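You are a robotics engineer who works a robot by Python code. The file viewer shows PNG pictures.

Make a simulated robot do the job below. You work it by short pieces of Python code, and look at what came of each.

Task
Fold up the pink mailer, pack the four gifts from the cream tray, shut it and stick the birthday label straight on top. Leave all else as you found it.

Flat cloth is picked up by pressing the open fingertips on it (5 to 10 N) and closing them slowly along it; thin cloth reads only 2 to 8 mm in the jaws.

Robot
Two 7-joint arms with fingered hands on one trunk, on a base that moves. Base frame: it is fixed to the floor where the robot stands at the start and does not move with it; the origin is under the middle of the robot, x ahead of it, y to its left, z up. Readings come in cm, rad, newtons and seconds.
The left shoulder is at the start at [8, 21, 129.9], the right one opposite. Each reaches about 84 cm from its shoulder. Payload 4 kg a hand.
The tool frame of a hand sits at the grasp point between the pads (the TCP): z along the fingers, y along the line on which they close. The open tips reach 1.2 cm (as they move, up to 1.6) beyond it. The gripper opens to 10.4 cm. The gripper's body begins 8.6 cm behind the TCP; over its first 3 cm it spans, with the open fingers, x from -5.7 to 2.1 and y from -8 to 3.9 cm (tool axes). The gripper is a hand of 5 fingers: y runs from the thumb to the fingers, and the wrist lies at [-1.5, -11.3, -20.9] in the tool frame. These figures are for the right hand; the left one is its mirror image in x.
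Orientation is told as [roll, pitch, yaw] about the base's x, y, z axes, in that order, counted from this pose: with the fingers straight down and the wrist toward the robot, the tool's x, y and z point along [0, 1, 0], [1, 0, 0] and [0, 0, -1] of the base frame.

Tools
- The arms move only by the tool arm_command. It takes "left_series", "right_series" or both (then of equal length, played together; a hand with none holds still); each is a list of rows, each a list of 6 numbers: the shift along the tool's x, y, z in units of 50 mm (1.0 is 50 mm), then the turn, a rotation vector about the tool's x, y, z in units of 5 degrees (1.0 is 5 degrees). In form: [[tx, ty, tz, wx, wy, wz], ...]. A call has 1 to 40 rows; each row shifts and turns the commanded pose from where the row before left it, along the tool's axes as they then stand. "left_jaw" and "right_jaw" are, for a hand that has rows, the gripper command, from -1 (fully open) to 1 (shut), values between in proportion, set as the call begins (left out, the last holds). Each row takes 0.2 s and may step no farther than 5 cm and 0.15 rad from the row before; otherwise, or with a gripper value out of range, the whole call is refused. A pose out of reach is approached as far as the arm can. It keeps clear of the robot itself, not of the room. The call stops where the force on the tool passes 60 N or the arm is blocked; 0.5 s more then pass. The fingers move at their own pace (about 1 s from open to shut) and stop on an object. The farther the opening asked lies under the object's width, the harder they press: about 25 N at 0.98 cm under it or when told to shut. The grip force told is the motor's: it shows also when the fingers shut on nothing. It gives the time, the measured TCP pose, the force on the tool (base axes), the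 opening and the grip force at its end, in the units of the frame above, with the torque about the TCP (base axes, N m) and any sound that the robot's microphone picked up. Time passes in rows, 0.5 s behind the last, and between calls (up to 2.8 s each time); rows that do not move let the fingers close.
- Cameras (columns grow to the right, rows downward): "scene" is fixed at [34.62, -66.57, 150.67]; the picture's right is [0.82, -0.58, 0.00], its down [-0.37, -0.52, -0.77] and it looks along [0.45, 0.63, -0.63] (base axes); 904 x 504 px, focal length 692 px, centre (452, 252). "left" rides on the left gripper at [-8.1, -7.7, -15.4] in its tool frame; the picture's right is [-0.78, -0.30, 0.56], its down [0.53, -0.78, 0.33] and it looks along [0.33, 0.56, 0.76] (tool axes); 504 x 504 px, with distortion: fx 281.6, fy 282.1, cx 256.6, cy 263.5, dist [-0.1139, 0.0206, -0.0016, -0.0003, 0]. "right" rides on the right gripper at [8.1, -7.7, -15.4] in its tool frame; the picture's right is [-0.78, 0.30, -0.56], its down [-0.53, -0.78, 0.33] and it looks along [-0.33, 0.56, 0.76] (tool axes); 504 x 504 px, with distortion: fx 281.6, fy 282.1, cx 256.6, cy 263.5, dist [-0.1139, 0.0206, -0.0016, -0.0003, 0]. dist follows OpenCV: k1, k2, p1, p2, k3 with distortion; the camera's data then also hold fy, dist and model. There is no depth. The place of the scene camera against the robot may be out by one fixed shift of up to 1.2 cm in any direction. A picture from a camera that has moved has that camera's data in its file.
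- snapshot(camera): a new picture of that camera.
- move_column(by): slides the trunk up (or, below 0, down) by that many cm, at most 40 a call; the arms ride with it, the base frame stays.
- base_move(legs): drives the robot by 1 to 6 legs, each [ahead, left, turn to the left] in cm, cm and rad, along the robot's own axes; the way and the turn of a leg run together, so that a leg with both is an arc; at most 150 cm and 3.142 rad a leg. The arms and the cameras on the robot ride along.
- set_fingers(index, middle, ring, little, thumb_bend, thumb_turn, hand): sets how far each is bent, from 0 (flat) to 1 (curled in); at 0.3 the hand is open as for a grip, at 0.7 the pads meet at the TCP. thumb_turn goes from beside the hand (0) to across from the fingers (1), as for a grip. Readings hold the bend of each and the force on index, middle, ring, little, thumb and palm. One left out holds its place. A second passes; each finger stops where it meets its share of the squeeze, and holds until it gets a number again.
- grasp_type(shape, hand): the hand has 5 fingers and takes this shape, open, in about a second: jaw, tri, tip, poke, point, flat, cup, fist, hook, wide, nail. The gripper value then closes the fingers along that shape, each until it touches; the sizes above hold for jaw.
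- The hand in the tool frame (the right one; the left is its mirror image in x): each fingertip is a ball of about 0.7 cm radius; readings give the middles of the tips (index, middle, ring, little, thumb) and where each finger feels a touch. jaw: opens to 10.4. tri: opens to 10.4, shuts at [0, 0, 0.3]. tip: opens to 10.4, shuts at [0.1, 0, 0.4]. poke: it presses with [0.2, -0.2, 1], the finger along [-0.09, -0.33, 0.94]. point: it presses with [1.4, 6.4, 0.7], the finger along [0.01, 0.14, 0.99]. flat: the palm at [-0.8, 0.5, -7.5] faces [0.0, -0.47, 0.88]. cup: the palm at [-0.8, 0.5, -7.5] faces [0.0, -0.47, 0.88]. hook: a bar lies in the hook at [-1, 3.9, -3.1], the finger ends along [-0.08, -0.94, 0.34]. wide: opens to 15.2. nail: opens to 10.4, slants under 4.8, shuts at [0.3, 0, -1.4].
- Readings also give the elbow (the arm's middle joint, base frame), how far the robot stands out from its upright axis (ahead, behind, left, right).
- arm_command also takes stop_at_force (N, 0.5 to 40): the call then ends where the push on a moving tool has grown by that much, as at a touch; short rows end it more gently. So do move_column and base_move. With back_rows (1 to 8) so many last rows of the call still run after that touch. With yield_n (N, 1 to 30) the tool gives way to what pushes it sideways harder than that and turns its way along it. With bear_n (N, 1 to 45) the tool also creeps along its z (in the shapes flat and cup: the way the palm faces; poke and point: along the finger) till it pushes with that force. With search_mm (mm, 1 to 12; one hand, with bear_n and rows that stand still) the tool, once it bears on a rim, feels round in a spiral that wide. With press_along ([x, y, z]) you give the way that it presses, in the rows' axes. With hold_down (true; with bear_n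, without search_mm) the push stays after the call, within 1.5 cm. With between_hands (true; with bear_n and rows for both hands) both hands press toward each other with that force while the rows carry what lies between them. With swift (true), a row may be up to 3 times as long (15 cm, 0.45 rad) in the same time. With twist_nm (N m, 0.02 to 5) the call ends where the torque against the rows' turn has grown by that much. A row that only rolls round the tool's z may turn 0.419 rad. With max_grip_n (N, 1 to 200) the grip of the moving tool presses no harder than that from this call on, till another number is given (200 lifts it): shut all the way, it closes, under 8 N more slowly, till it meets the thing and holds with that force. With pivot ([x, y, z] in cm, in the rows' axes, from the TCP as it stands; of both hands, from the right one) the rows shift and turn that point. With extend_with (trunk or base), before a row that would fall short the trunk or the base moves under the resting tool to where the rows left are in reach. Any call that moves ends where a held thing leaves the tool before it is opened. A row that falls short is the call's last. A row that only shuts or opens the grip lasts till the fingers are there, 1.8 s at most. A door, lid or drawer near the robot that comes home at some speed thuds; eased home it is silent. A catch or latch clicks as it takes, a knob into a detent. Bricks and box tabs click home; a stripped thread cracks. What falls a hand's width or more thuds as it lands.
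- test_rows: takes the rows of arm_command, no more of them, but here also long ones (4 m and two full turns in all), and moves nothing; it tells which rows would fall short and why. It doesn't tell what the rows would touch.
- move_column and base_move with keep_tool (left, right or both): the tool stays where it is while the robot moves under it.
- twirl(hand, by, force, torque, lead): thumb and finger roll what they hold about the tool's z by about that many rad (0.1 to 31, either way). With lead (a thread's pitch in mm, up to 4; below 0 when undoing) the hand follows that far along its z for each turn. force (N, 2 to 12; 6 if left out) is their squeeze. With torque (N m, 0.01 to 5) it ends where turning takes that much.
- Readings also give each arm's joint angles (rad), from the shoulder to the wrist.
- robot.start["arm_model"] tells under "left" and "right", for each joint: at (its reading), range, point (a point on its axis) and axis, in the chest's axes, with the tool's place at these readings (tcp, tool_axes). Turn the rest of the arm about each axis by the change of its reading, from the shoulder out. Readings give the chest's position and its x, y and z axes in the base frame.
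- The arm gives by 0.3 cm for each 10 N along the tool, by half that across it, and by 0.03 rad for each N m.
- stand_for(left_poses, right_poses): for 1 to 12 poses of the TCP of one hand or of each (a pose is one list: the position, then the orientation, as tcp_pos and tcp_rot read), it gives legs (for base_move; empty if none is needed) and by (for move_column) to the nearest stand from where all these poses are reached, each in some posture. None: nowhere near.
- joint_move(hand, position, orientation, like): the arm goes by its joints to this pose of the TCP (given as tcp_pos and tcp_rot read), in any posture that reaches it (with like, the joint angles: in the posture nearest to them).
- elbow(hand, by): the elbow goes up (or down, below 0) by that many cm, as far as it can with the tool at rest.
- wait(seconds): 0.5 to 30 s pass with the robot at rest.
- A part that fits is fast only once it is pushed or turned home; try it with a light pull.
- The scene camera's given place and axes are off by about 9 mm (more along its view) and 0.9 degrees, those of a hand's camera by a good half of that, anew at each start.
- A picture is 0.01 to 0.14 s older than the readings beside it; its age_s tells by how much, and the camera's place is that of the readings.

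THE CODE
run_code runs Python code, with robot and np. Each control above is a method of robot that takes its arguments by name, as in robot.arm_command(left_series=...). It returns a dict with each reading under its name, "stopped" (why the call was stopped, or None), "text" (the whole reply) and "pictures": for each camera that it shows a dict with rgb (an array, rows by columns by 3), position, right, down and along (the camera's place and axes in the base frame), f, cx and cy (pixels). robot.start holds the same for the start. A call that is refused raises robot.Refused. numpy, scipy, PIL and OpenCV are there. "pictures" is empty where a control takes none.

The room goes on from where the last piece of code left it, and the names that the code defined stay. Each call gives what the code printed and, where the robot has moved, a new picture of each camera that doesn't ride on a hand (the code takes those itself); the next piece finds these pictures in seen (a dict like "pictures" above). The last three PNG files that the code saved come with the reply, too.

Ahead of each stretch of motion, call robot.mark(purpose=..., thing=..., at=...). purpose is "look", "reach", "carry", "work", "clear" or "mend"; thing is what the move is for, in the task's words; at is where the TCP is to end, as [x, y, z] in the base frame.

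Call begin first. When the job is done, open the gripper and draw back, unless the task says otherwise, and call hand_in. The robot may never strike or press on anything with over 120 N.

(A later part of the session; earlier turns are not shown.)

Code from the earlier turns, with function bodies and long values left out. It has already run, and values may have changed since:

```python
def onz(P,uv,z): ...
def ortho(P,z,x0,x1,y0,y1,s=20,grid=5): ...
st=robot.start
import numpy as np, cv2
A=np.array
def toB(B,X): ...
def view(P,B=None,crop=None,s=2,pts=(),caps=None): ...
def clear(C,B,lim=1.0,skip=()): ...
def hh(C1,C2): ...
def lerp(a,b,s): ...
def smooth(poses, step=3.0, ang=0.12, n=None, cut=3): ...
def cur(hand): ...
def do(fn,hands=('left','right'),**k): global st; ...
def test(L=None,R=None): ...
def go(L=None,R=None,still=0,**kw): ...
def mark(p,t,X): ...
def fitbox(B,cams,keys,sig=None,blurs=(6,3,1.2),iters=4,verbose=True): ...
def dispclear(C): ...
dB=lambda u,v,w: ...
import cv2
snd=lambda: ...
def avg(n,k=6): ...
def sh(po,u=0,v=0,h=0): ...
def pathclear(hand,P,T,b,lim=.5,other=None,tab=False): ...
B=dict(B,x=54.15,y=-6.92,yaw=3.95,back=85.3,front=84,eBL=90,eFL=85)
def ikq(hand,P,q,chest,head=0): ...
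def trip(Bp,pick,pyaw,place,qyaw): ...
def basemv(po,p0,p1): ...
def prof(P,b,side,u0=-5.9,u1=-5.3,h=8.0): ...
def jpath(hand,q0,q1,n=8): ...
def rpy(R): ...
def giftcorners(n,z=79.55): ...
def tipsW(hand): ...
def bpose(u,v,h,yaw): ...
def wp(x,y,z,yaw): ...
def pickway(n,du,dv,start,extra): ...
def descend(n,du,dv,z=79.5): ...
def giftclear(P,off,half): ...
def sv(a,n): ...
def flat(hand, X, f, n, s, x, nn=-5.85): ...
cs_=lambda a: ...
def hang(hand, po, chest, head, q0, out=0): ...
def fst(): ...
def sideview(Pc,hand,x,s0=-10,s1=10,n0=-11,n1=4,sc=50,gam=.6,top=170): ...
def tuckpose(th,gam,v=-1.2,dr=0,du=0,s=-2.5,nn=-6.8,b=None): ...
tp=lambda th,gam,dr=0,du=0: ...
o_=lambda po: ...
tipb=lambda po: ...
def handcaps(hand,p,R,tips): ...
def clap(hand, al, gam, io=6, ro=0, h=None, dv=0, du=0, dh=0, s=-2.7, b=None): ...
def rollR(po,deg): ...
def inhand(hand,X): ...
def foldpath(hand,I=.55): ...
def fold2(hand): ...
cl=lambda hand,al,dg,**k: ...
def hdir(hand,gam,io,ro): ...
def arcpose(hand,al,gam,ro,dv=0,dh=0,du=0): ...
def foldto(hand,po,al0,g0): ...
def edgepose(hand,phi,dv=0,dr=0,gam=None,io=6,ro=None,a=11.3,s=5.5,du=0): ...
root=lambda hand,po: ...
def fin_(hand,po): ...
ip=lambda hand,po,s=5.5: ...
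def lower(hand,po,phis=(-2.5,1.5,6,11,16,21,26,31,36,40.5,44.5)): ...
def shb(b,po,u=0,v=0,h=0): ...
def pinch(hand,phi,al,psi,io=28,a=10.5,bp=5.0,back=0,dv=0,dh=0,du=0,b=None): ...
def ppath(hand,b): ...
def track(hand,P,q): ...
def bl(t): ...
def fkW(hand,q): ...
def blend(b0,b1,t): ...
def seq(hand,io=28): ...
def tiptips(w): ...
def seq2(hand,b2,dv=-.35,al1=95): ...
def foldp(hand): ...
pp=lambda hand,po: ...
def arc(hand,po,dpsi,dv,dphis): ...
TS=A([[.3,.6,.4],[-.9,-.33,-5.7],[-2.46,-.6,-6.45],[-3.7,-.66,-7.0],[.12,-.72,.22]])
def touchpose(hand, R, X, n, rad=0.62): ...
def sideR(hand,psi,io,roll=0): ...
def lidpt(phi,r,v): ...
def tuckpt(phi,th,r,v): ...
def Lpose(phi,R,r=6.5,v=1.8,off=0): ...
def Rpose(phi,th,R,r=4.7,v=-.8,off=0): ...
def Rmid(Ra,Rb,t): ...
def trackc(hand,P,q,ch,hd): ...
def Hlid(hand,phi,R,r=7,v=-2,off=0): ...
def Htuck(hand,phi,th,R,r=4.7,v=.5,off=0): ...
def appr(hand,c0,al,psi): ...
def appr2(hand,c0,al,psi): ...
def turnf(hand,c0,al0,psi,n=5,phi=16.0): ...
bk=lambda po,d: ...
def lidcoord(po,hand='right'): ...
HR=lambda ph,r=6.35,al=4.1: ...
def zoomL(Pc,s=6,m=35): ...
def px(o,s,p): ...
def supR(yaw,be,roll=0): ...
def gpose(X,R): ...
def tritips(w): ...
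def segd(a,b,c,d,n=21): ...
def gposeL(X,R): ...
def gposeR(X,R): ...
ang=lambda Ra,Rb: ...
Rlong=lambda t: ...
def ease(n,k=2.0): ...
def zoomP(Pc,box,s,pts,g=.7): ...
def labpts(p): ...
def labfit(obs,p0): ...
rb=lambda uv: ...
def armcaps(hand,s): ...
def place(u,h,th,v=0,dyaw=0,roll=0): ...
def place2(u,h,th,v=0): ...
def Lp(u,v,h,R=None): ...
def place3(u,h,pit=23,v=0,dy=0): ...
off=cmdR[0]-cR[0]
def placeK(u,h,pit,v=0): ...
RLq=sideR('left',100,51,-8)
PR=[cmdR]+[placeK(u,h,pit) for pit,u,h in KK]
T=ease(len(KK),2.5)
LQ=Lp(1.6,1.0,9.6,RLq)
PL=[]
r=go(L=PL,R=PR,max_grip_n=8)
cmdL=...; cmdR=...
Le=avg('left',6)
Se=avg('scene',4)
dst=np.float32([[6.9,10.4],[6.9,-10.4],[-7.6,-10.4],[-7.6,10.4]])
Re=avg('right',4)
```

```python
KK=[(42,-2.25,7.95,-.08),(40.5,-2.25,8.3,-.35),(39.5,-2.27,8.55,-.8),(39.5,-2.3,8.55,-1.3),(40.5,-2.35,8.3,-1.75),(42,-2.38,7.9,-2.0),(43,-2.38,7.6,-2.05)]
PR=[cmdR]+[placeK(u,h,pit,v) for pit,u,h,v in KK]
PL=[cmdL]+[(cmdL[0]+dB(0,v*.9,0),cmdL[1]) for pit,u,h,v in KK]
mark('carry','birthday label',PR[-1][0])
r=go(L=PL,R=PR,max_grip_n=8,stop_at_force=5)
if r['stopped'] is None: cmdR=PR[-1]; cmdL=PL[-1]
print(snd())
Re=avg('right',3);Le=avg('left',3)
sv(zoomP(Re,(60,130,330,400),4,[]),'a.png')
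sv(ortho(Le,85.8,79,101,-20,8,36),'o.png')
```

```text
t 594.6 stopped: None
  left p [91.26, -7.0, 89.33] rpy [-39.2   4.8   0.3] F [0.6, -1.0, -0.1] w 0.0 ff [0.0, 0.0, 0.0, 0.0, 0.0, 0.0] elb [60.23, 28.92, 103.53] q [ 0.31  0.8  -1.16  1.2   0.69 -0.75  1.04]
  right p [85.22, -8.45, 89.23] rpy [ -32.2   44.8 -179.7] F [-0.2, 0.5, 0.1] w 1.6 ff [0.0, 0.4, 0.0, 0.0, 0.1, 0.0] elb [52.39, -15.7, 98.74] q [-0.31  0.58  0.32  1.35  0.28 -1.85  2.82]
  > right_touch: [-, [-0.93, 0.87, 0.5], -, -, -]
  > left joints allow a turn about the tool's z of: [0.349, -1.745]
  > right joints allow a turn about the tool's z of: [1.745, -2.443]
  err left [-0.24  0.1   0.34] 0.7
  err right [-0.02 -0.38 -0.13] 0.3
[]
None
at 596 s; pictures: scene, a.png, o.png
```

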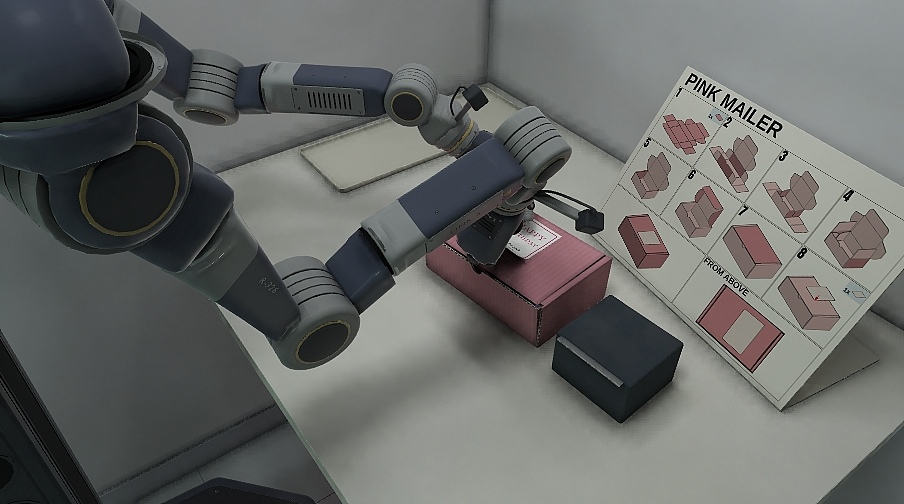

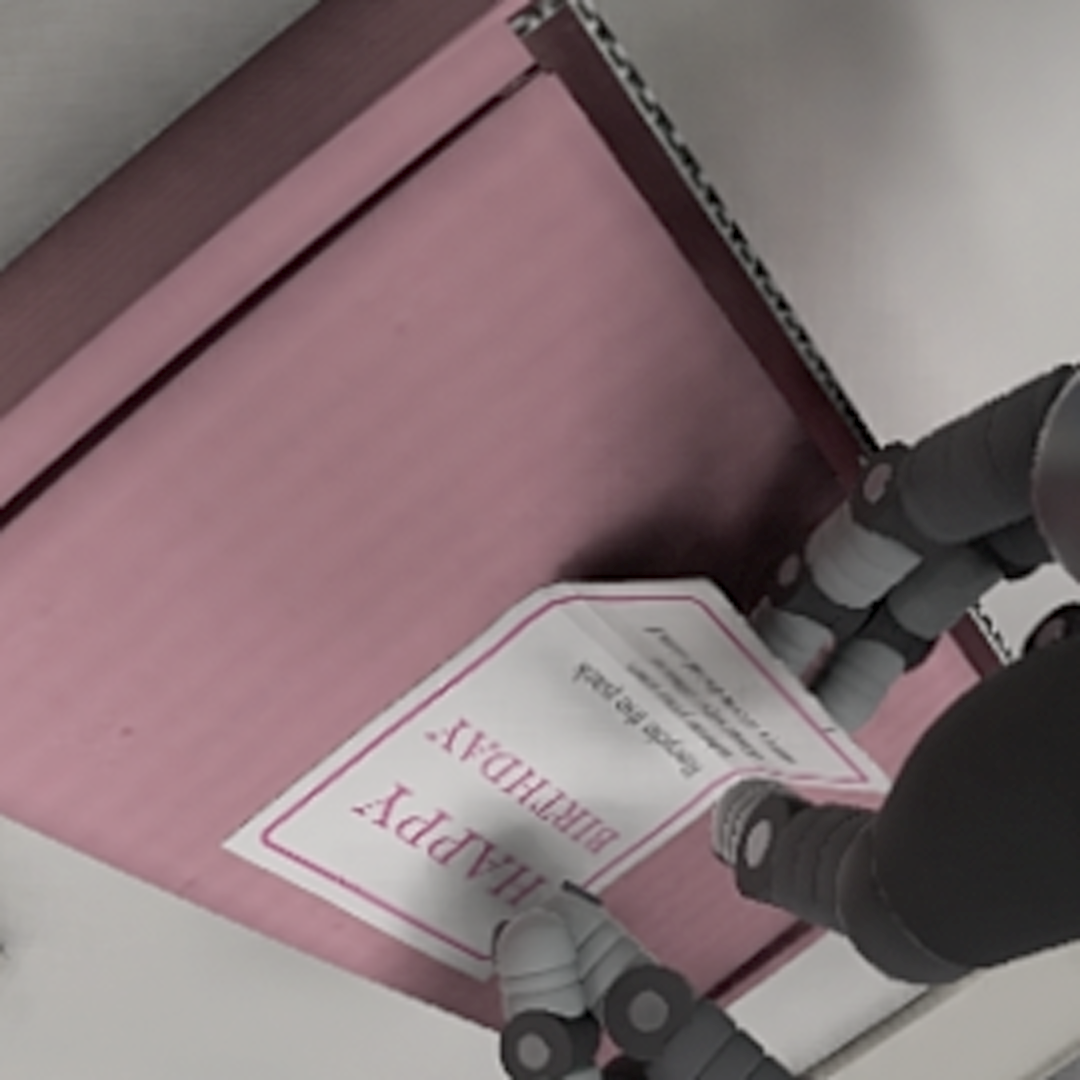

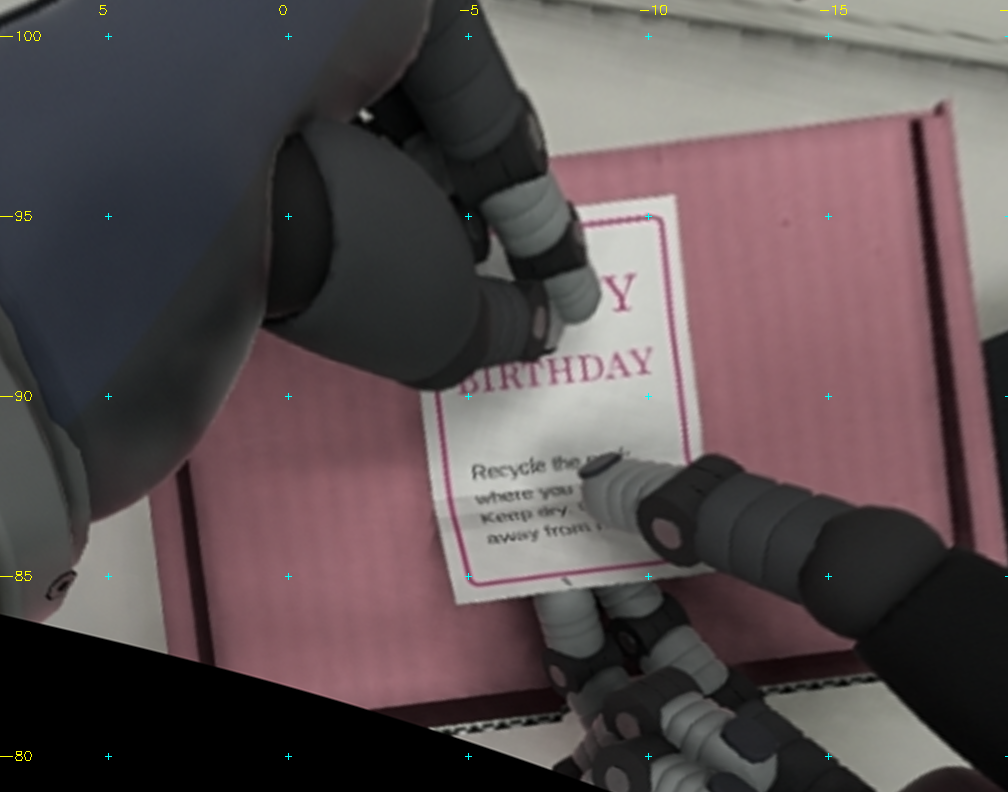

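```python
b7=fitbox(dict(B,x=89.5,y=-7.3,yaw=6.2),[Le,Re],['x','y','yaw'],blurs=(3,1.5,1.0),verbose=False); print({k:round(float(b7[k]),2) for k in ['x','y','yaw']})
B.update(x=b7['x'],y=b7['y'],yaw=b7['yaw'])
Tl_=A(st['left_fingertips']); X0=toB(B,tipsW('left')[4]); print(np.round(X0,2))
tg=A([.75,.6,8.6]); d=tg-X0
steps=[(.3,.2),(.65,.5),(.9,.75),(1,.9),(1,1.0)]
PL=[cmdL]+[(cmdL[0]+dB(d[0]*a,d[1]*a,d[2]*b),cmdL[1]) for a,b in steps]
PL+=[sh(PL[-1],0,0,-z) for z in (.2,.4,.6,.8,1.0)]
cl=cur('left'); print(hh(handcaps('left',cl[0]+dB(*d),cl[1],TS),handcaps('right',*cur('right'),A(st['right_fingertips']))))
mark('work','birthday label',PL[-2][0])
r=go(L=PL,stop_at_force=11)
print(snd(),np.round(toB(B,tipsW('left')[4]),2),st['right_finger forces'],st['right_ft_force'])
Re=avg('right',3);Le=avg('left',3)
sv(zoomP(Re,(60,130,330,400),4,[]),'a.png')
sv(ortho(Le,85.8,79,101,-20,8,36),'o.png')
```

```text
{'x': 89.23, 'y': -7.61, 'yaw': 7.19}
[ 1.64  0.77 10.6 ]
(1.2, 'thumb2', 'thumb3')
t 598.0 stopped: stopped in row 8 (left hand): the force on the tool changed by as much as was asked; the commanded pose now lies on the row's line, as far along as the tool got
  left p [90.48, -7.29, 87.49] rpy [-39.4   4.5   0.1] F [1.5, -0.1, 2.3] w 0.0 ff [0.0, 0.0, 0.0, 0.0, 0.0, 0.0] elb [59.27, 28.77, 102.74] q [ 0.3   0.76 -1.16  1.19  0.65 -0.71  1.04]
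  > left joints allow a turn about the tool's z of: [0.349, -1.745]
  > stopped in row 8 (left hand): the force on the tool changed by as much as was asked; the commanded pose now lies on the row's line, as far along as the tool got
  err left [-0.16  0.09  1.51] 0.9
[]
None [0.83 0.57 8.76] [0.0, 0.1, 0.0, 0.1, 0.1, 0.0] [-0.5, 0.7, -0.2]
at 599 s; pictures: scene, a.png, o.png
```

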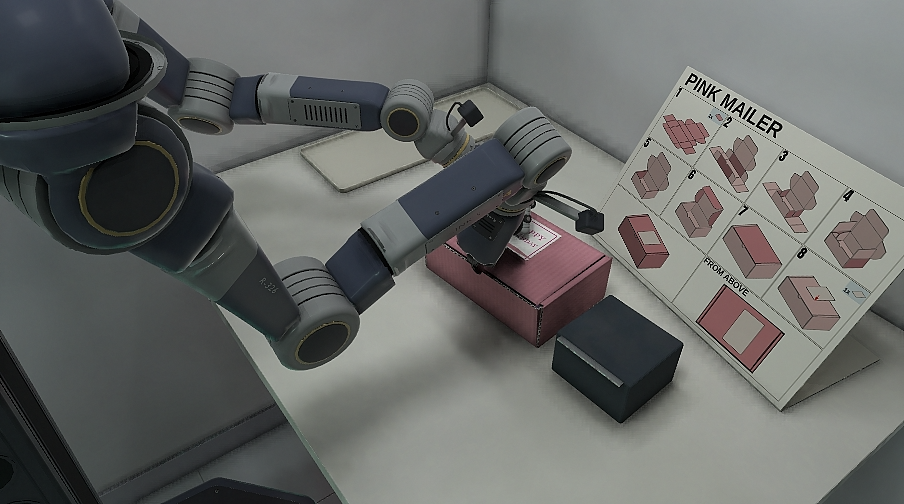

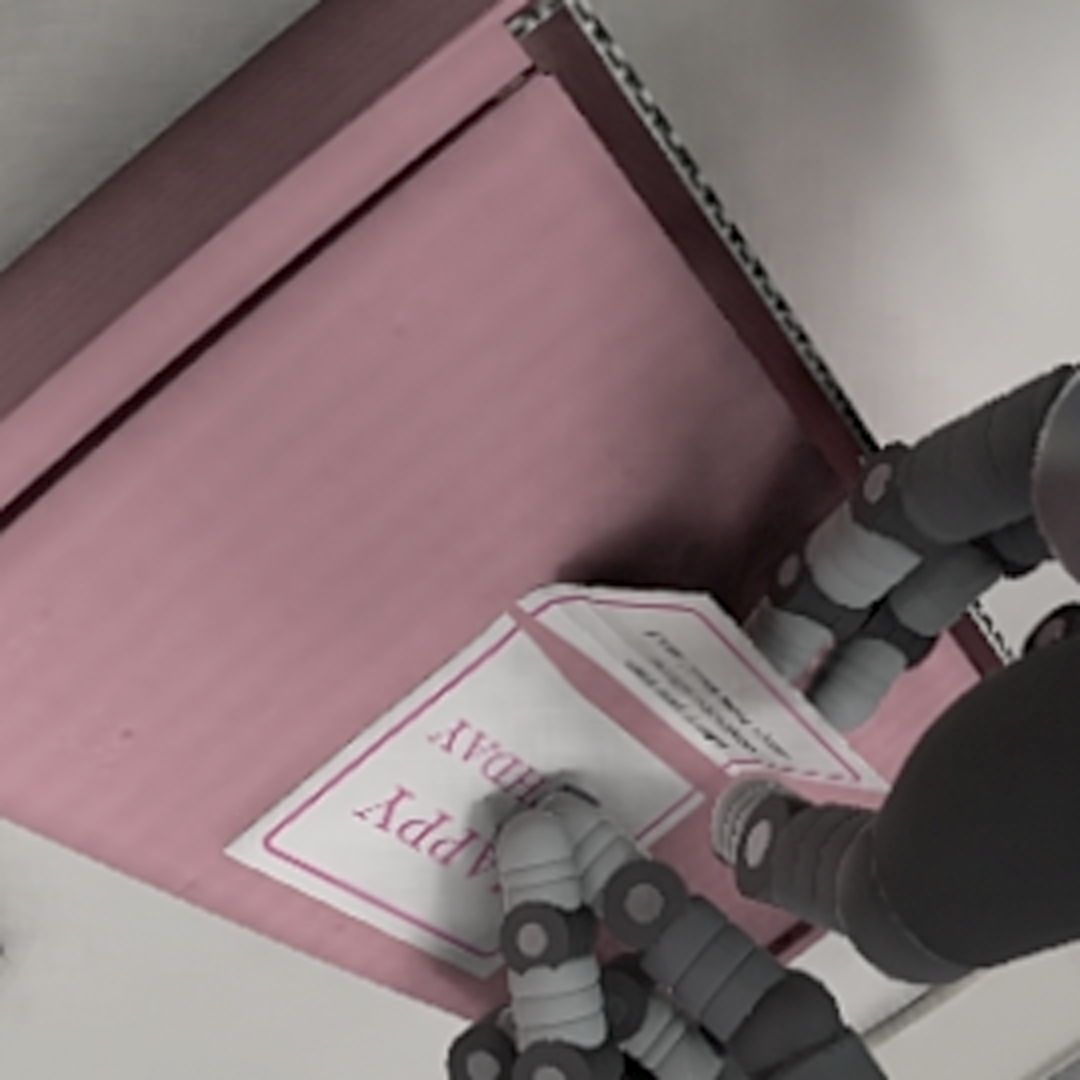

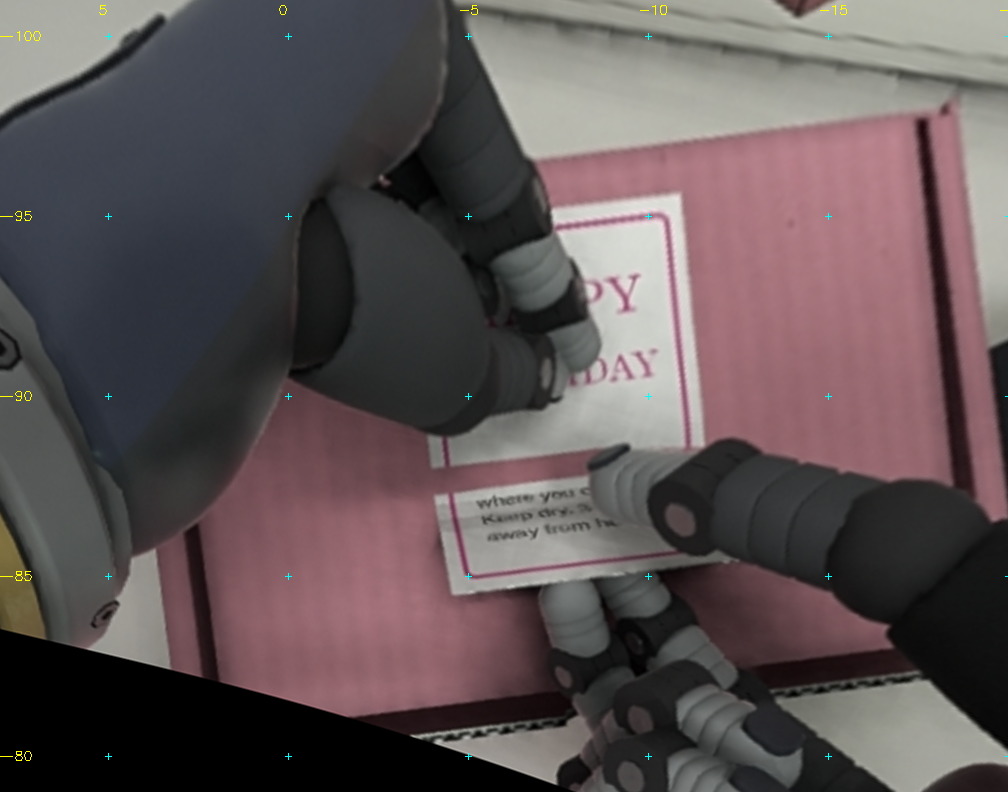

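```python
cmdL=(cur('left')[0]+A([.15,-.1,-.35]),RLq)
dr=[(0,0),(-.1,0),(-.3,.03),(-.6,.08),(-1.0,.15),(-1.5,.3),(-2.1,.5),(-2.7,.75),(-3.1,.95)]
PR=[cmdR]+[(cmdR[0]+dB(u,0,h),cmdR[1]) for u,h in dr]
PL=[cmdL]+[sh(cmdL,0,0,-min(.3,.15*(i+1))) for i in range(len(dr))]
print(pathclear('right',[(a[0]-off,a[1]) for a in PR],A(st['right_fingertips']),B,1.5))
mark('clear','birthday label',PR[-1][0])
r=go(L=PL,R=PR,max_grip_n=8,stop_at_force=8)
if r['stopped'] is None: cmdR=PR[-1]; cmdL=PL[-1]
print(snd())
Re=avg('right',3);Le=avg('left',3)
sv(zoomP(Re,(30,130,330,400),3,[]),'a.png')
sv(ortho(Le,85.7,79,101,-20,8,36),'o.png')
```

```text
{'front': (0.59, 'idx2', 5), 'lid': (1.06, 'idx2', 0), 'tuck': (1.21, 'idx2', 4)}
t 602.2 stopped: None
  left p [90.45, -7.28, 87.46] rpy [-39.3   4.8   0.3] F [-0.6, 0.4, 8.0] w 0.0 ff [0.0, 0.1, 0.0, 0.1, 0.0, 0.0] elb [58.96, 28.62, 102.7] q [ 0.3   0.76 -1.15  1.18  0.66 -0.71  1.04]
  right p [82.17, -8.81, 90.05] rpy [ -32.1   44.9 -179.7] F [0.4, 0.0, -1.0] w 1.61 ff [0.0, 0.1, 0.1, 0.0, 0.1, 0.1] elb [50.08, -15.8, 97.77] q [-0.33  0.5   0.34  1.49  0.3  -1.92  2.84]
  > left joints allow a turn about the tool's z of: [0.349, -1.745]
  > right joints allow a turn about the tool's z of: [0.524, -2.618]
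  err left [-0.18  0.11  0.62] 0.9
  err right [ 0.   -0.36 -0.26] 0.3
[]
None
at 603 s; pictures: scene, a.png, o.png
```

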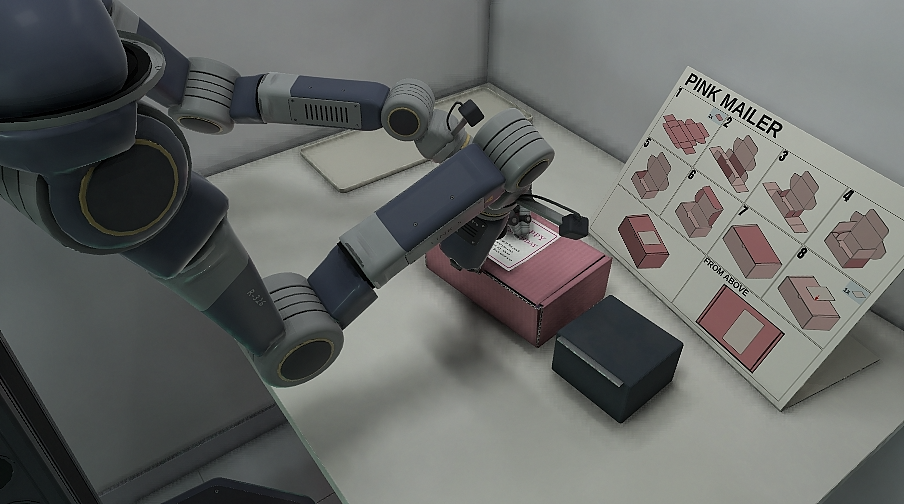

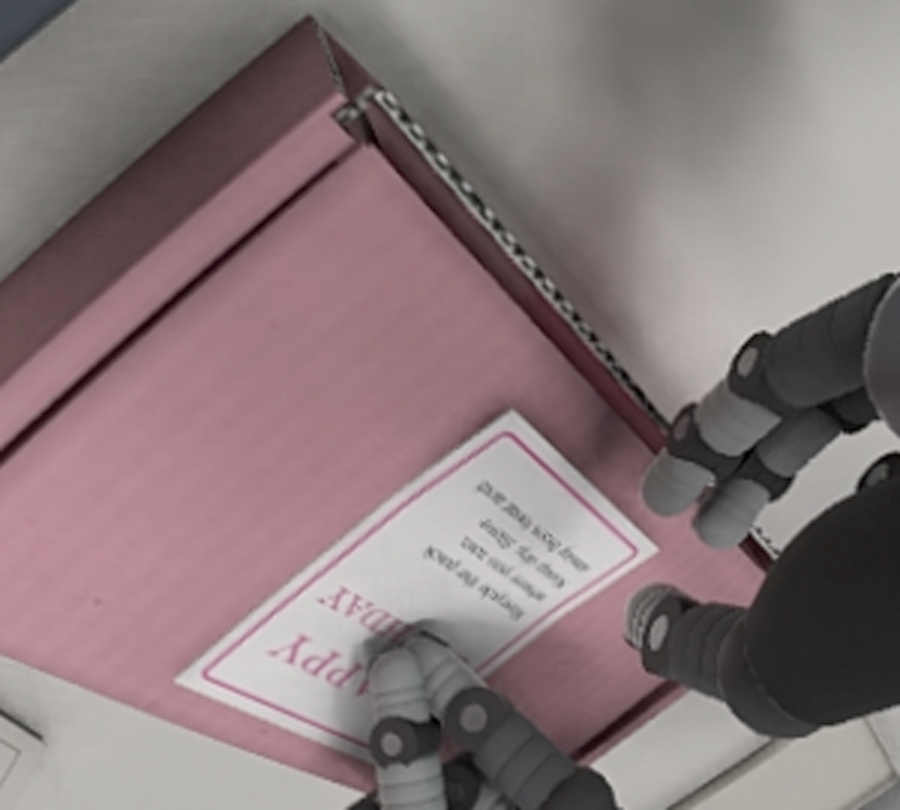

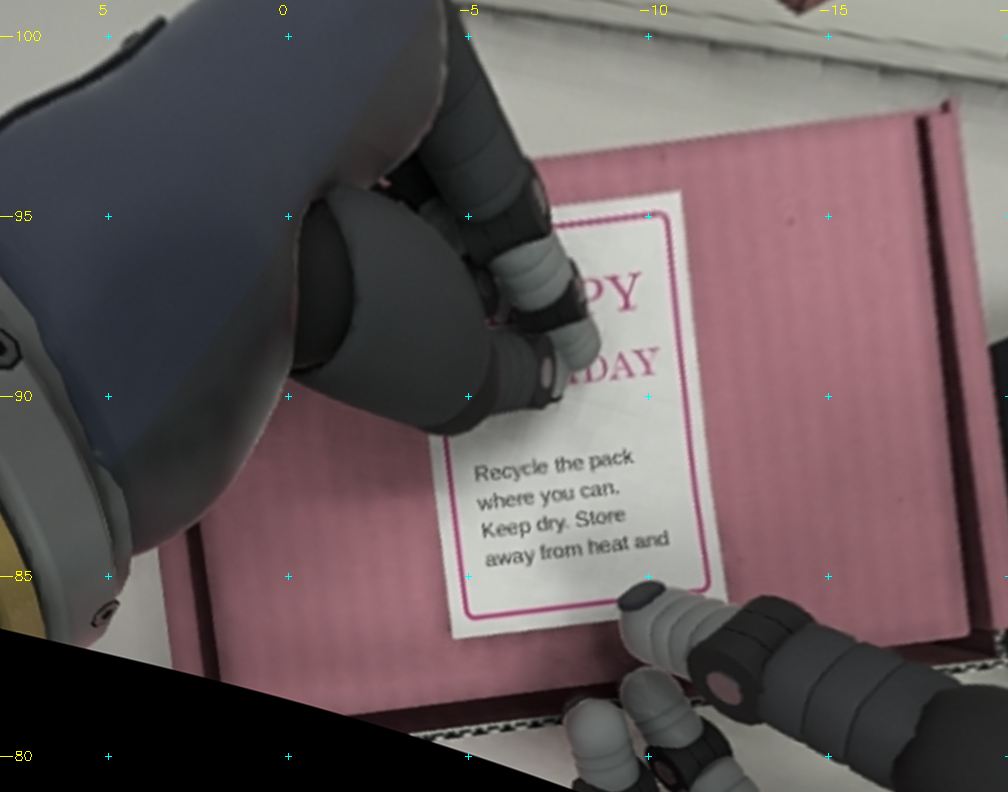

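```python
def hop(c0,du,dv,dh,up=1.6):
    ks=[(0,0,.45),(.08,0,1.2),(.35,.1,1.0*up),(.72,.5,1.0*up),(.95,.9,1.05),(1,1,.55),(1,1,.22),(1,1,0),(1,1,0),(1,1,0)]
    return [c0]+[(c0[0]+dB(du*a,dv*a,dh*b+z),c0[1]) for a,b,z in ks]
PL=hop(cmdL,2.7,-.4,.14-.08)
Rend=Rmid(supR(B['yaw']+28,22),sideR('right',25,25),.35)
Rfin=(A([70,-24,97]),Rend)
keys=[cmdR,(cmdR[0]+dB(-2.5,-1.5,1.8),Rmid(cmdR[1],Rend,.25)),(A([75,-17,95]),Rmid(cmdR[1],Rend,.7)),Rfin]
PRall=smooth(keys,n=len(PL)-1)
Qs,E,e=track('right',PRall,A(st['right_joint angles'])); print(np.round(Qs[[1,2,3,5,-1]],2),e,Qs[:,5].min())
print(pathclear('right',[(a[0]-off,a[1]) for a in PRall],A(st['right_fingertips']),B,1.5),dispclear(handcaps('right',*Rfin,tritips(10.4))))
pn=(cmdL[0]+dB(-5.1,-.4,-.27+.62),cmdL[1]); print([(k,c,round(d,2)) for k,c,d in clear(handcaps('left',*pn,TS),B,1.5)])
t=test(L=PL,R=PRall)
```

```text
[[-0.27  0.44  0.3   1.59  0.3  -1.93  2.84]
 [-0.19  0.38  0.18  1.71  0.29 -1.91  2.8 ]
 [-0.07  0.31  0.03  1.82  0.28 -1.89  2.75]
 [ 0.23  0.16 -0.24  2.03  0.22 -1.82  2.56]
 [ 0.57 -0.24 -0.06  2.34  0.33 -1.54  1.75]] 0.021901509524512214 -1.93624591707059
{} (9.8, 'idx3')
[('lid', 'idx3', 0.84)]
TEST: every row is in reach
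left fingertips at the last pose, as now bent (base frame): [[93.2, -7.7, 87.1], [93.1, -3.6, 90.4], [92.8, -1.9, 89.9], [92.7, -0.6, 89.8], [92.8, -7.0, 86.7]]
right fingertips at the last pose, as now bent (base frame): [[70.9, -25.6, 95.8], [69.8, -24.5, 94.9], [64.2, -25.3, 98.2], [63.0, -25.0, 98.1], [70.2, -23.2, 97.9]]
at 605 s; pictures: scene
```

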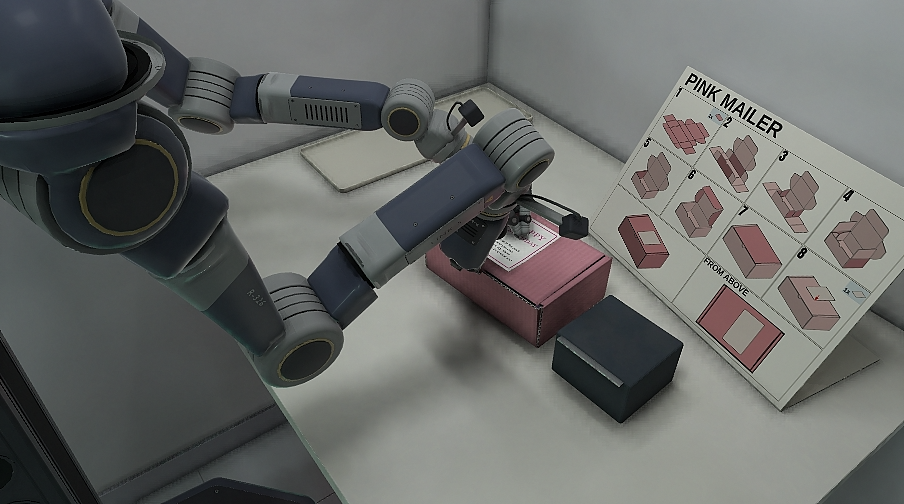

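```python
Rfin=(A([71,-27,94.5]),Rend)
keys=[cmdR,(cmdR[0]+dB(-2.5,-1.5,1.8),Rmid(cmdR[1],Rend,.25)),(A([75.5,-17,94.5]),Rmid(cmdR[1],Rend,.7)),Rfin]
PRall=smooth(keys,n=16)
mark('work','birthday label',PL[-1][0])
r=go(L=PL,R=PRall[:len(PL)],max_grip_n=8)
if r['stopped'] is None:
    cmdL=PL[-1]; cmdR=PRall[len(PL)-1]
    print(np.round(toB(B,tipsW('left')[4]),2))
    Le=avg('left',2); sv(ortho(Le,85.7,79,101,-20,8,36),'o.png')
    rest=PRall[len(PL)-1:]
    ks=[(0,0,.5),(.04,0,1.3),(.2,.1,1.9),(.5,.4,2.0),(.8,.7,1.8),(.96,.9,1.15),(1,1,.6),(1,1,.25),(1,1,0),(1,1,0),(1,1,0)]
    PL=[cmdL]+[(cmdL[0]+dB(-7.7*a,0,-.41*b+z),cmdL[1]) for a,b,z in ks]
    PR=rest+[rest[-1]]*(len(PL)-len(rest))
    mark('work','birthday label',PL[-1][0])
    r=go(L=PL,R=PR,right_jaw=-1)
    if r['stopped'] is None: cmdL=PL[-1]; cmdR=PR[-1]
    print(np.round(toB(B,tipsW('left')[4]),2),snd())
    Le=avg('left',2); Re=avg('right',2); sv(view(Le,None,None,2),'l.png'); sv(view(Re,None,None,2),'r.png')
```

```text
t 608.1 stopped: None
  left p [93.44, -7.37, 87.7] rpy [-39.4   4.8   0.3] F [-0.6, 0.9, 5.8] w 0.0 ff [0.1, 0.0, 0.1, 0.0, 0.0, 0.1] elb [61.29, 27.24, 104.12] q [ 0.23  0.83 -1.11  1.04  0.76 -0.67  0.95]
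  right p [75.07, -18.35, 94.23] rpy [  27.7   58.7 -113.2] F [-0.2, 0.2, -0.2] w 1.61 ff [0.1, 0.1, 0.0, 0.2, 0.0, 0.0] elb [37.34, -19.39, 94.87] q [-0.22  0.04  0.28  2.12  0.17 -1.69  2.28]
  > left joints allow a turn about the tool's z of: [0.175, -1.396]
  > right joints allow a turn about the tool's z of: [0.873, -6.109]
  err left [0.08 0.08 0.8 ] 0.9
  err right [ 0.  -0.3 -0.2] 0.4
[3.64 0.05 9.  ]
t 610.7 stopped: None
  left p [85.62, -8.35, 87.23] rpy [-39.4   4.6   0.3] F [-0.6, 1.8, 8.7] w 0.0 ff [0.0, 0.0, 0.0, 0.1, 15.6, 0.0] elb [56.21, 28.69, 100.67] q [ 0.37  0.64 -1.21  1.36  0.48 -0.77  1.15]
  right p [71.11, -27.45, 94.16] rpy [ 50.2  51.6 -88.1] F [-0.1, -0.4, 0.6] w 10.29 ff [0.1, 0.0, 0.0, 0.0, 0.0, 0.1] elb [30.33, -18.77, 95.82] q [-0.03 -0.2   0.49  2.19  0.43 -1.43  1.76]
  > left_mean force: [-0.54, 1.27, 7.28]
  > left_touch: [-, -, -, -, [0.77, -0.49, 0.78]]
  > right_mean force: [0.21, 0.17, 0.03]
  > left joints allow a turn about the tool's z of: [0.349, -2.094]
  > right joints allow a turn about the tool's z of: [0.698, -6.283]
  err left [-0.1   0.06  0.74] 1.0
  err right [ 0.11 -0.45 -0.34] 0.3
[]
[-4.24  0.06  8.53] None
at 611 s; pictures: scene, o.png, l.png, r.png
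```

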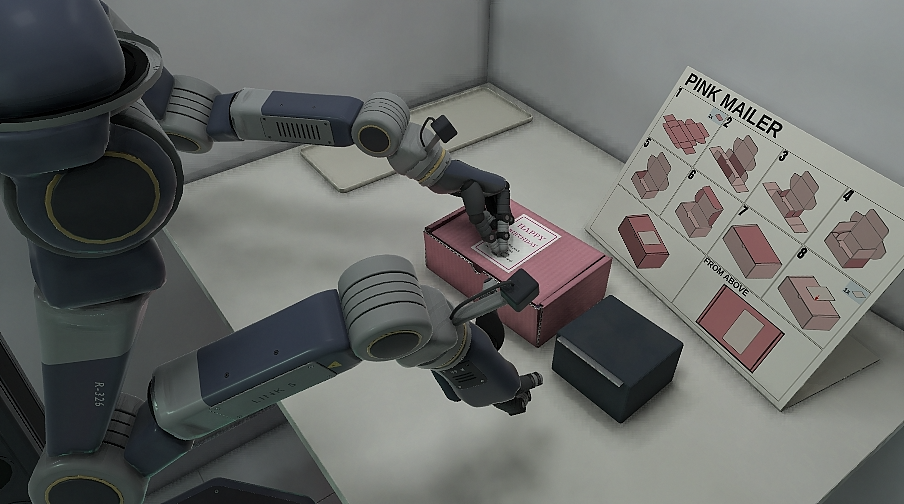

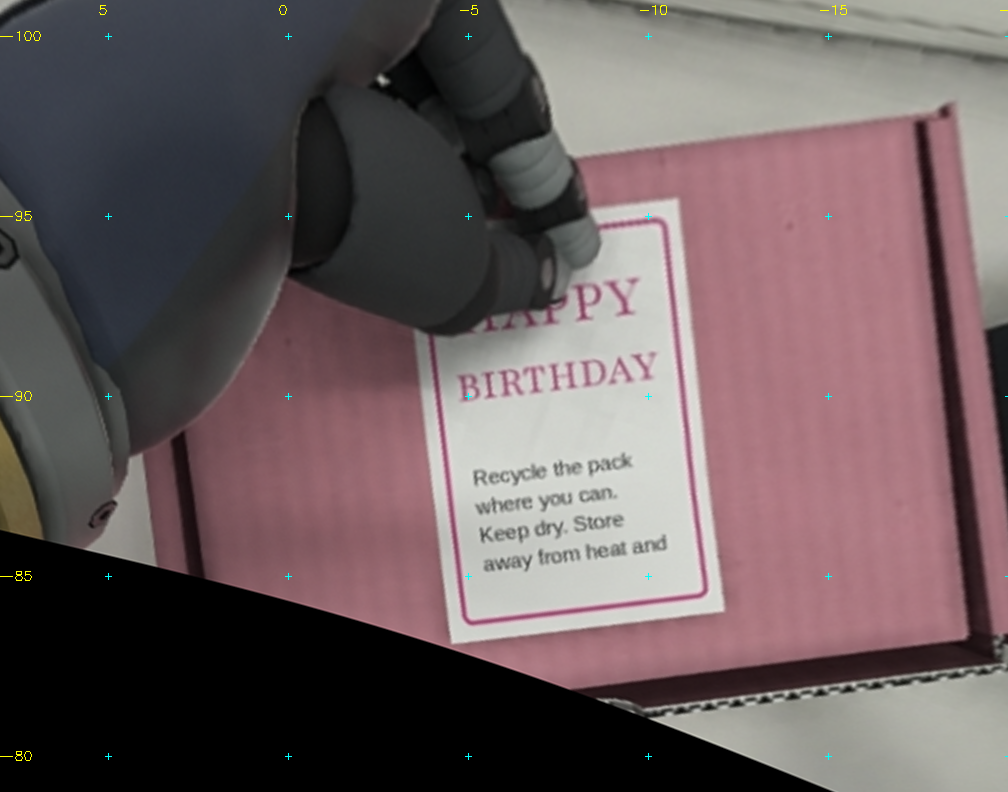

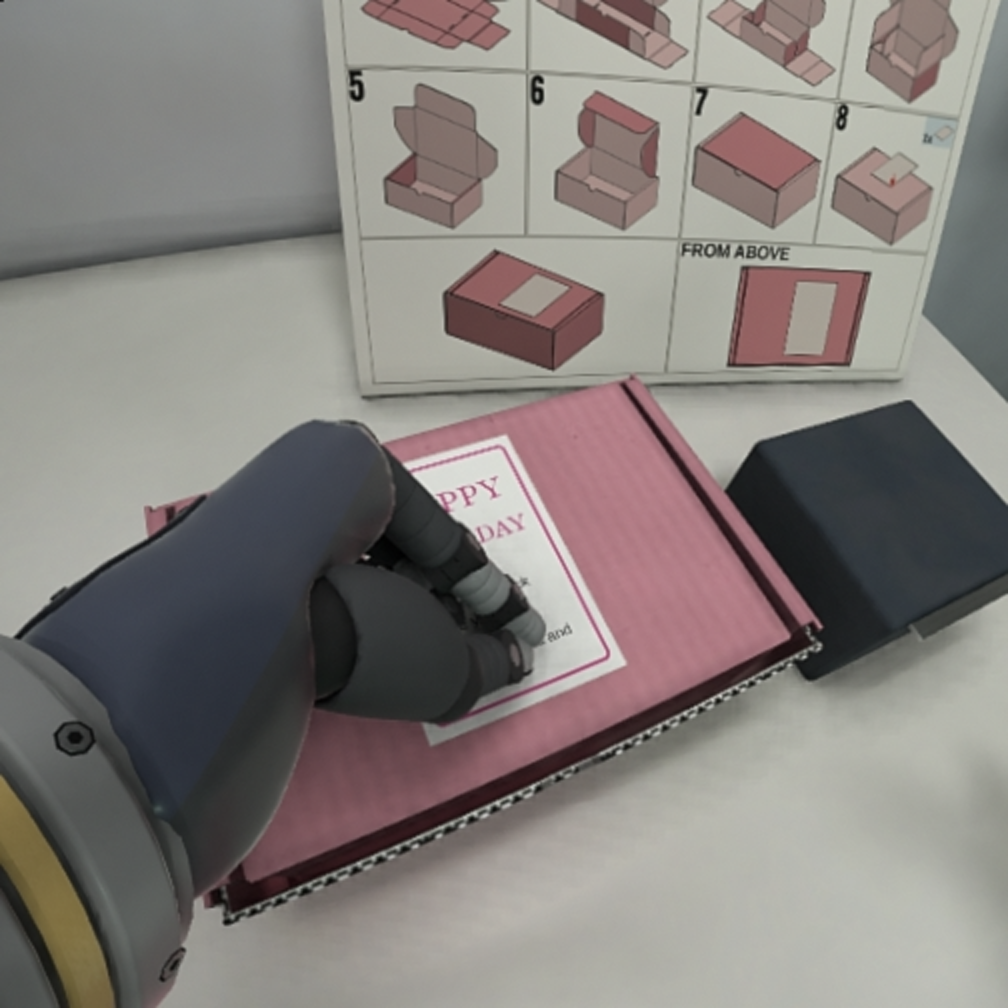

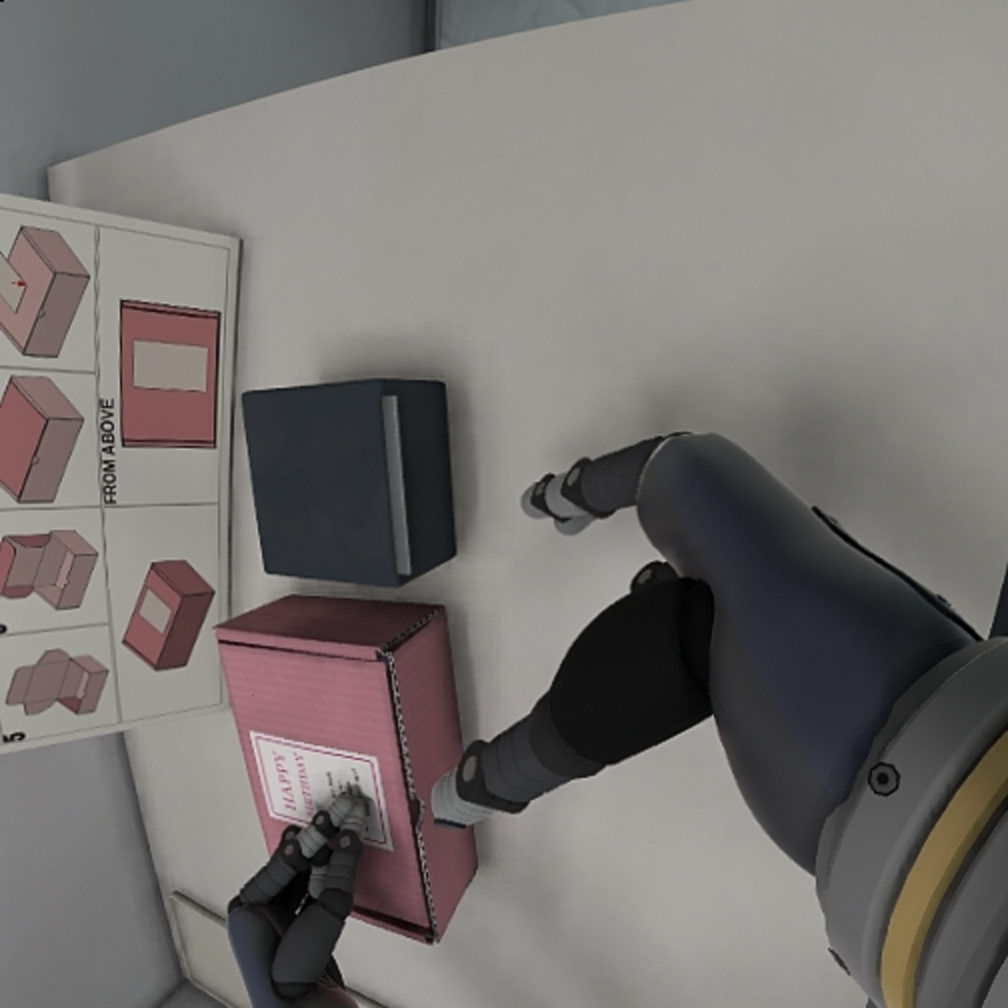

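```python
Lfin=(A([72,10,98]),sideR('left',50,42))
P1=[cmdL]+[(cmdL[0]+dB(*d),cmdL[1]) for d in ((0,0,.35),(0,0,.8),(0,.1,1.6),(-.3,.6,3.0),(-.8,1.6,4.6),(-1.3,2.6,5.8))]
P2=smooth([P1[-1],(A([79,2,97]),Rmid(cmdL[1],Lfin[1],.45)),Lfin],n=9)
Qs,E,e=track('left',P1+P2,A(st['left_joint angles'])); print(np.round(Qs[-1],2),np.round(E.max(0),1),e,pathclear('left',P2,tiptips(10.4),B,2.5))
mark('clear','pink mailer',Lfin[0])
r=go(L=P1)
if r['stopped'] is None:
    cmdL=P1[-1]
    Lmid=avg('left',3)
    r=go(L=P2,left_jaw=-1)
    if r['stopped'] is None: cmdL=P2[-1]
print(snd())
Le=avg('left',4); Re=avg('right',4); Se=avg('scene',4)
sv(view(Le,None,None,2),'l.png'); sv(ortho(Lmid,85.7,78,101,-22,7,34),'o.png'); sv(zoomP(Se,(410,190,630,360),4,[],.8),'c.png')
```

```text
[ 0.71 -0.67 -0.93  2.28 -0.55 -0.79  1.09] [ 56.9  31.8 102.4] 0.02817170458580436 {}
t 613.6 stopped: None
  left p [83.93, -6.0, 92.57] rpy [-39.    4.9   0.3] F [0.7, 0.1, 0.3] w 0.0 ff [0.0, 0.0, 0.0, 0.1, 0.1, 0.1] elb [55.41, 31.08, 100.7] q [ 0.48  0.65 -1.21  1.58  0.52 -0.96  1.14]
  > left joints allow a turn about the tool's z of: [0.524, -2.793]
  err left [-0.17 -0.    0.28] 0.6
t 617.3 stopped: None
  left p [71.83, 10.17, 98.34] rpy [-48.2   0.2  47.3] F [0.6, -0.9, -0.6] w 9.71 ff [0.0, 0.1, 0.1, 0.0, 0.0, 0.1] elb [24.1, 15.81, 100.62] q [ 0.48 -0.58 -0.76  2.33 -0.59 -0.87  1.29]
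  > left joints allow a turn about the tool's z of: [3.142, 0.0]
  err left [-0.17  0.17  0.34] 0.3
[]
None
at 619 s; pictures: scene, l.png, o.png, c.png
```

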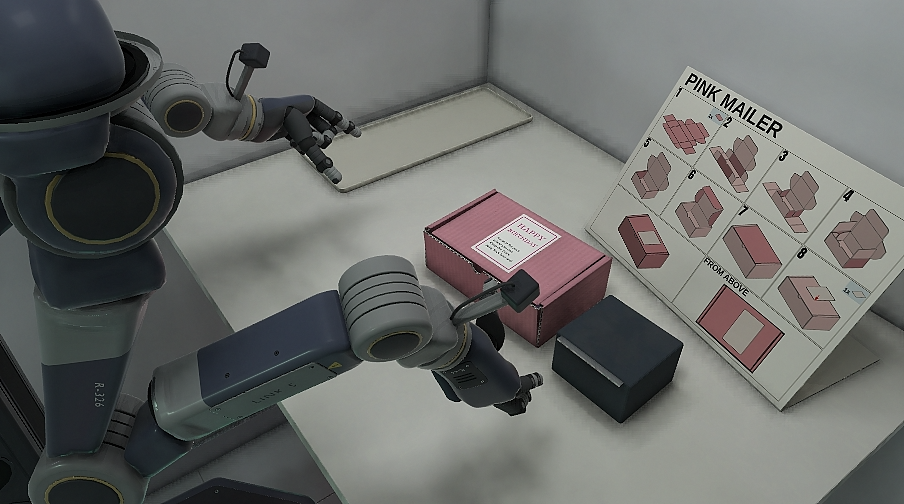

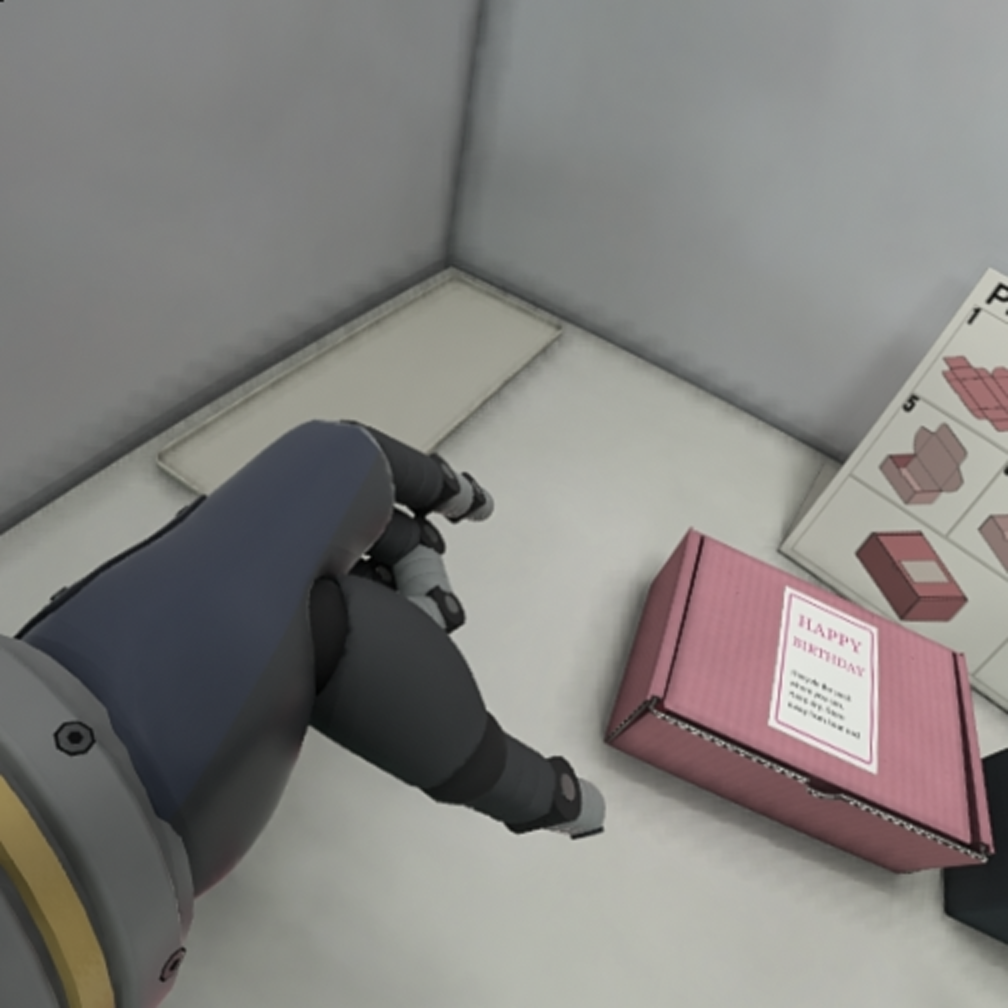

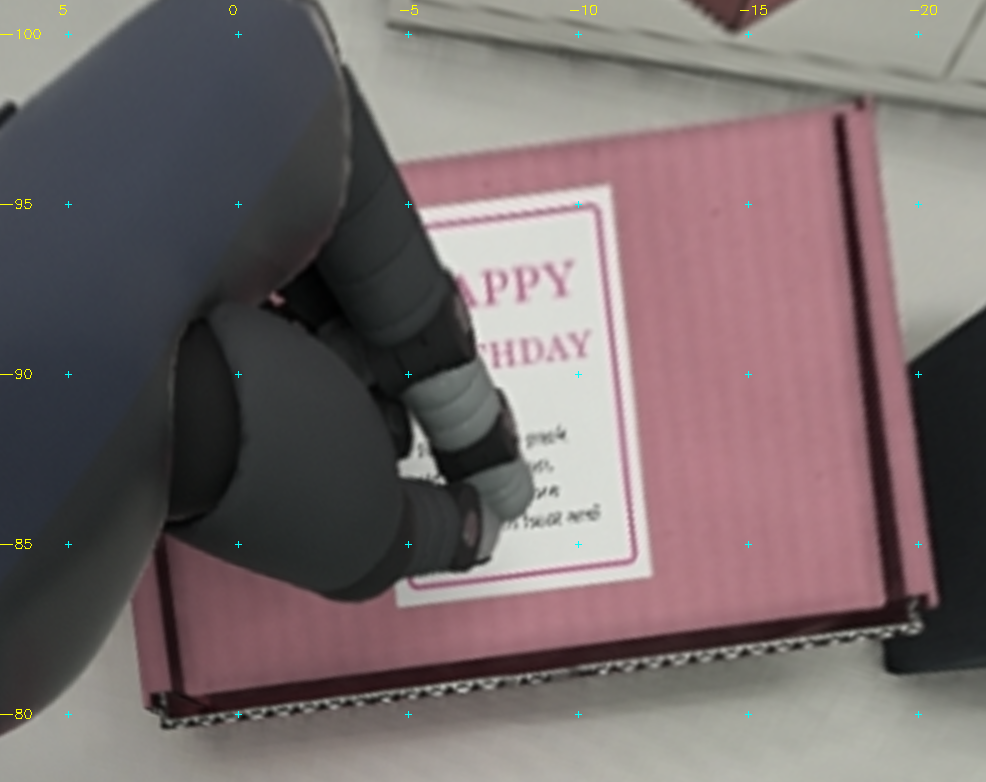

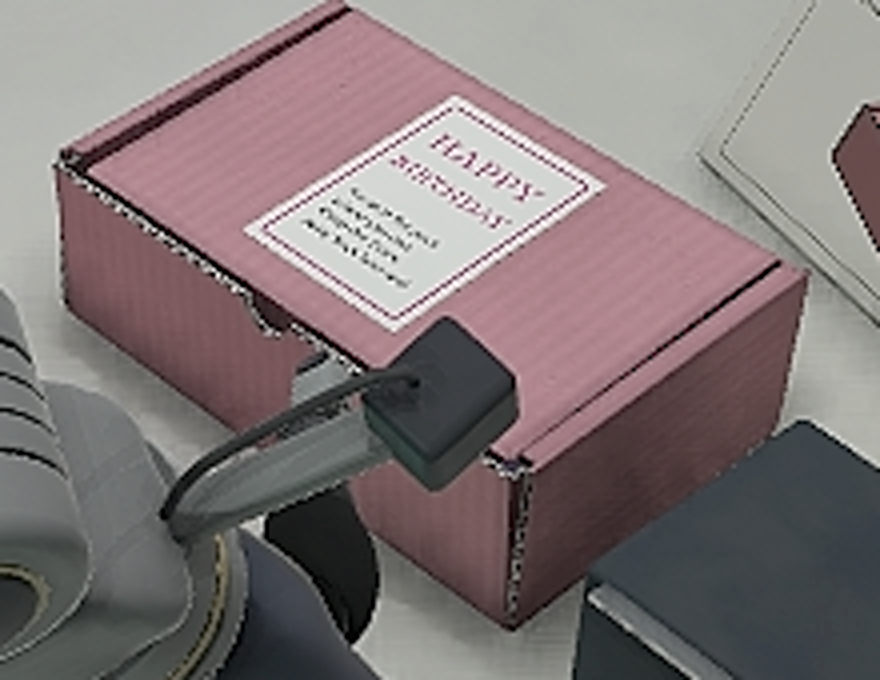

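```python
r=do('wait',hands=(),seconds=5); print(snd())
Le=avg('left',3); Re=avg('right',3); Se=avg('scene',3)
b8=fitbox(dict(B),[Le,Re,Se],['x','y','yaw','lid','back'],blurs=(3,1.5,1.0),verbose=False); print({k:round(float(b8[k]),2) for k in ['x','y','yaw','lid','back']},'phi',b8['lid']+b8['back']-90)
a=lambda p,q: round(np.degrees(np.arctan2(q[1]-p[1],q[0]-p[0])),1)
print('label near edge',a((397,607),(653,576)),'lid front edge',a((186,695),(884,606)),'label right',a((610,184),(653,576)),'lid right',a((835,115),(884,606)))
S0=robot.start['pictures']['scene']['rgb']
sv(np.vstack([S0,Se['rgb']]),'cmp.png')
sv(view(Re,None,None,2),'r.png')
for h in ('left','right'): print(h,st[h+'_gripper_width'],clear(handcaps(h,*cur(h),A(st[h+'_fingertips'])),b8,20)[:1])
```

```text
t 626.1 stopped: None
  > left_mean force: [0.04, -0.11, -0.08]
  > right_mean force: [-0.09, -0.1, 0.0]
[]
None
{'x': 89.08, 'y': -7.8, 'yaw': 7.29, 'lid': 88.81, 'back': 93.11} phi 91.9125628095725
label near edge -6.9 lid front edge -7.3 label right 83.7 lid right 84.3
left 9.71 [('front', 'thumb3', 16.67)]
right 10.29 [('base', 'mid3', 18.48)]
at 628 s; pictures: scene, cmp.png, r.png
```

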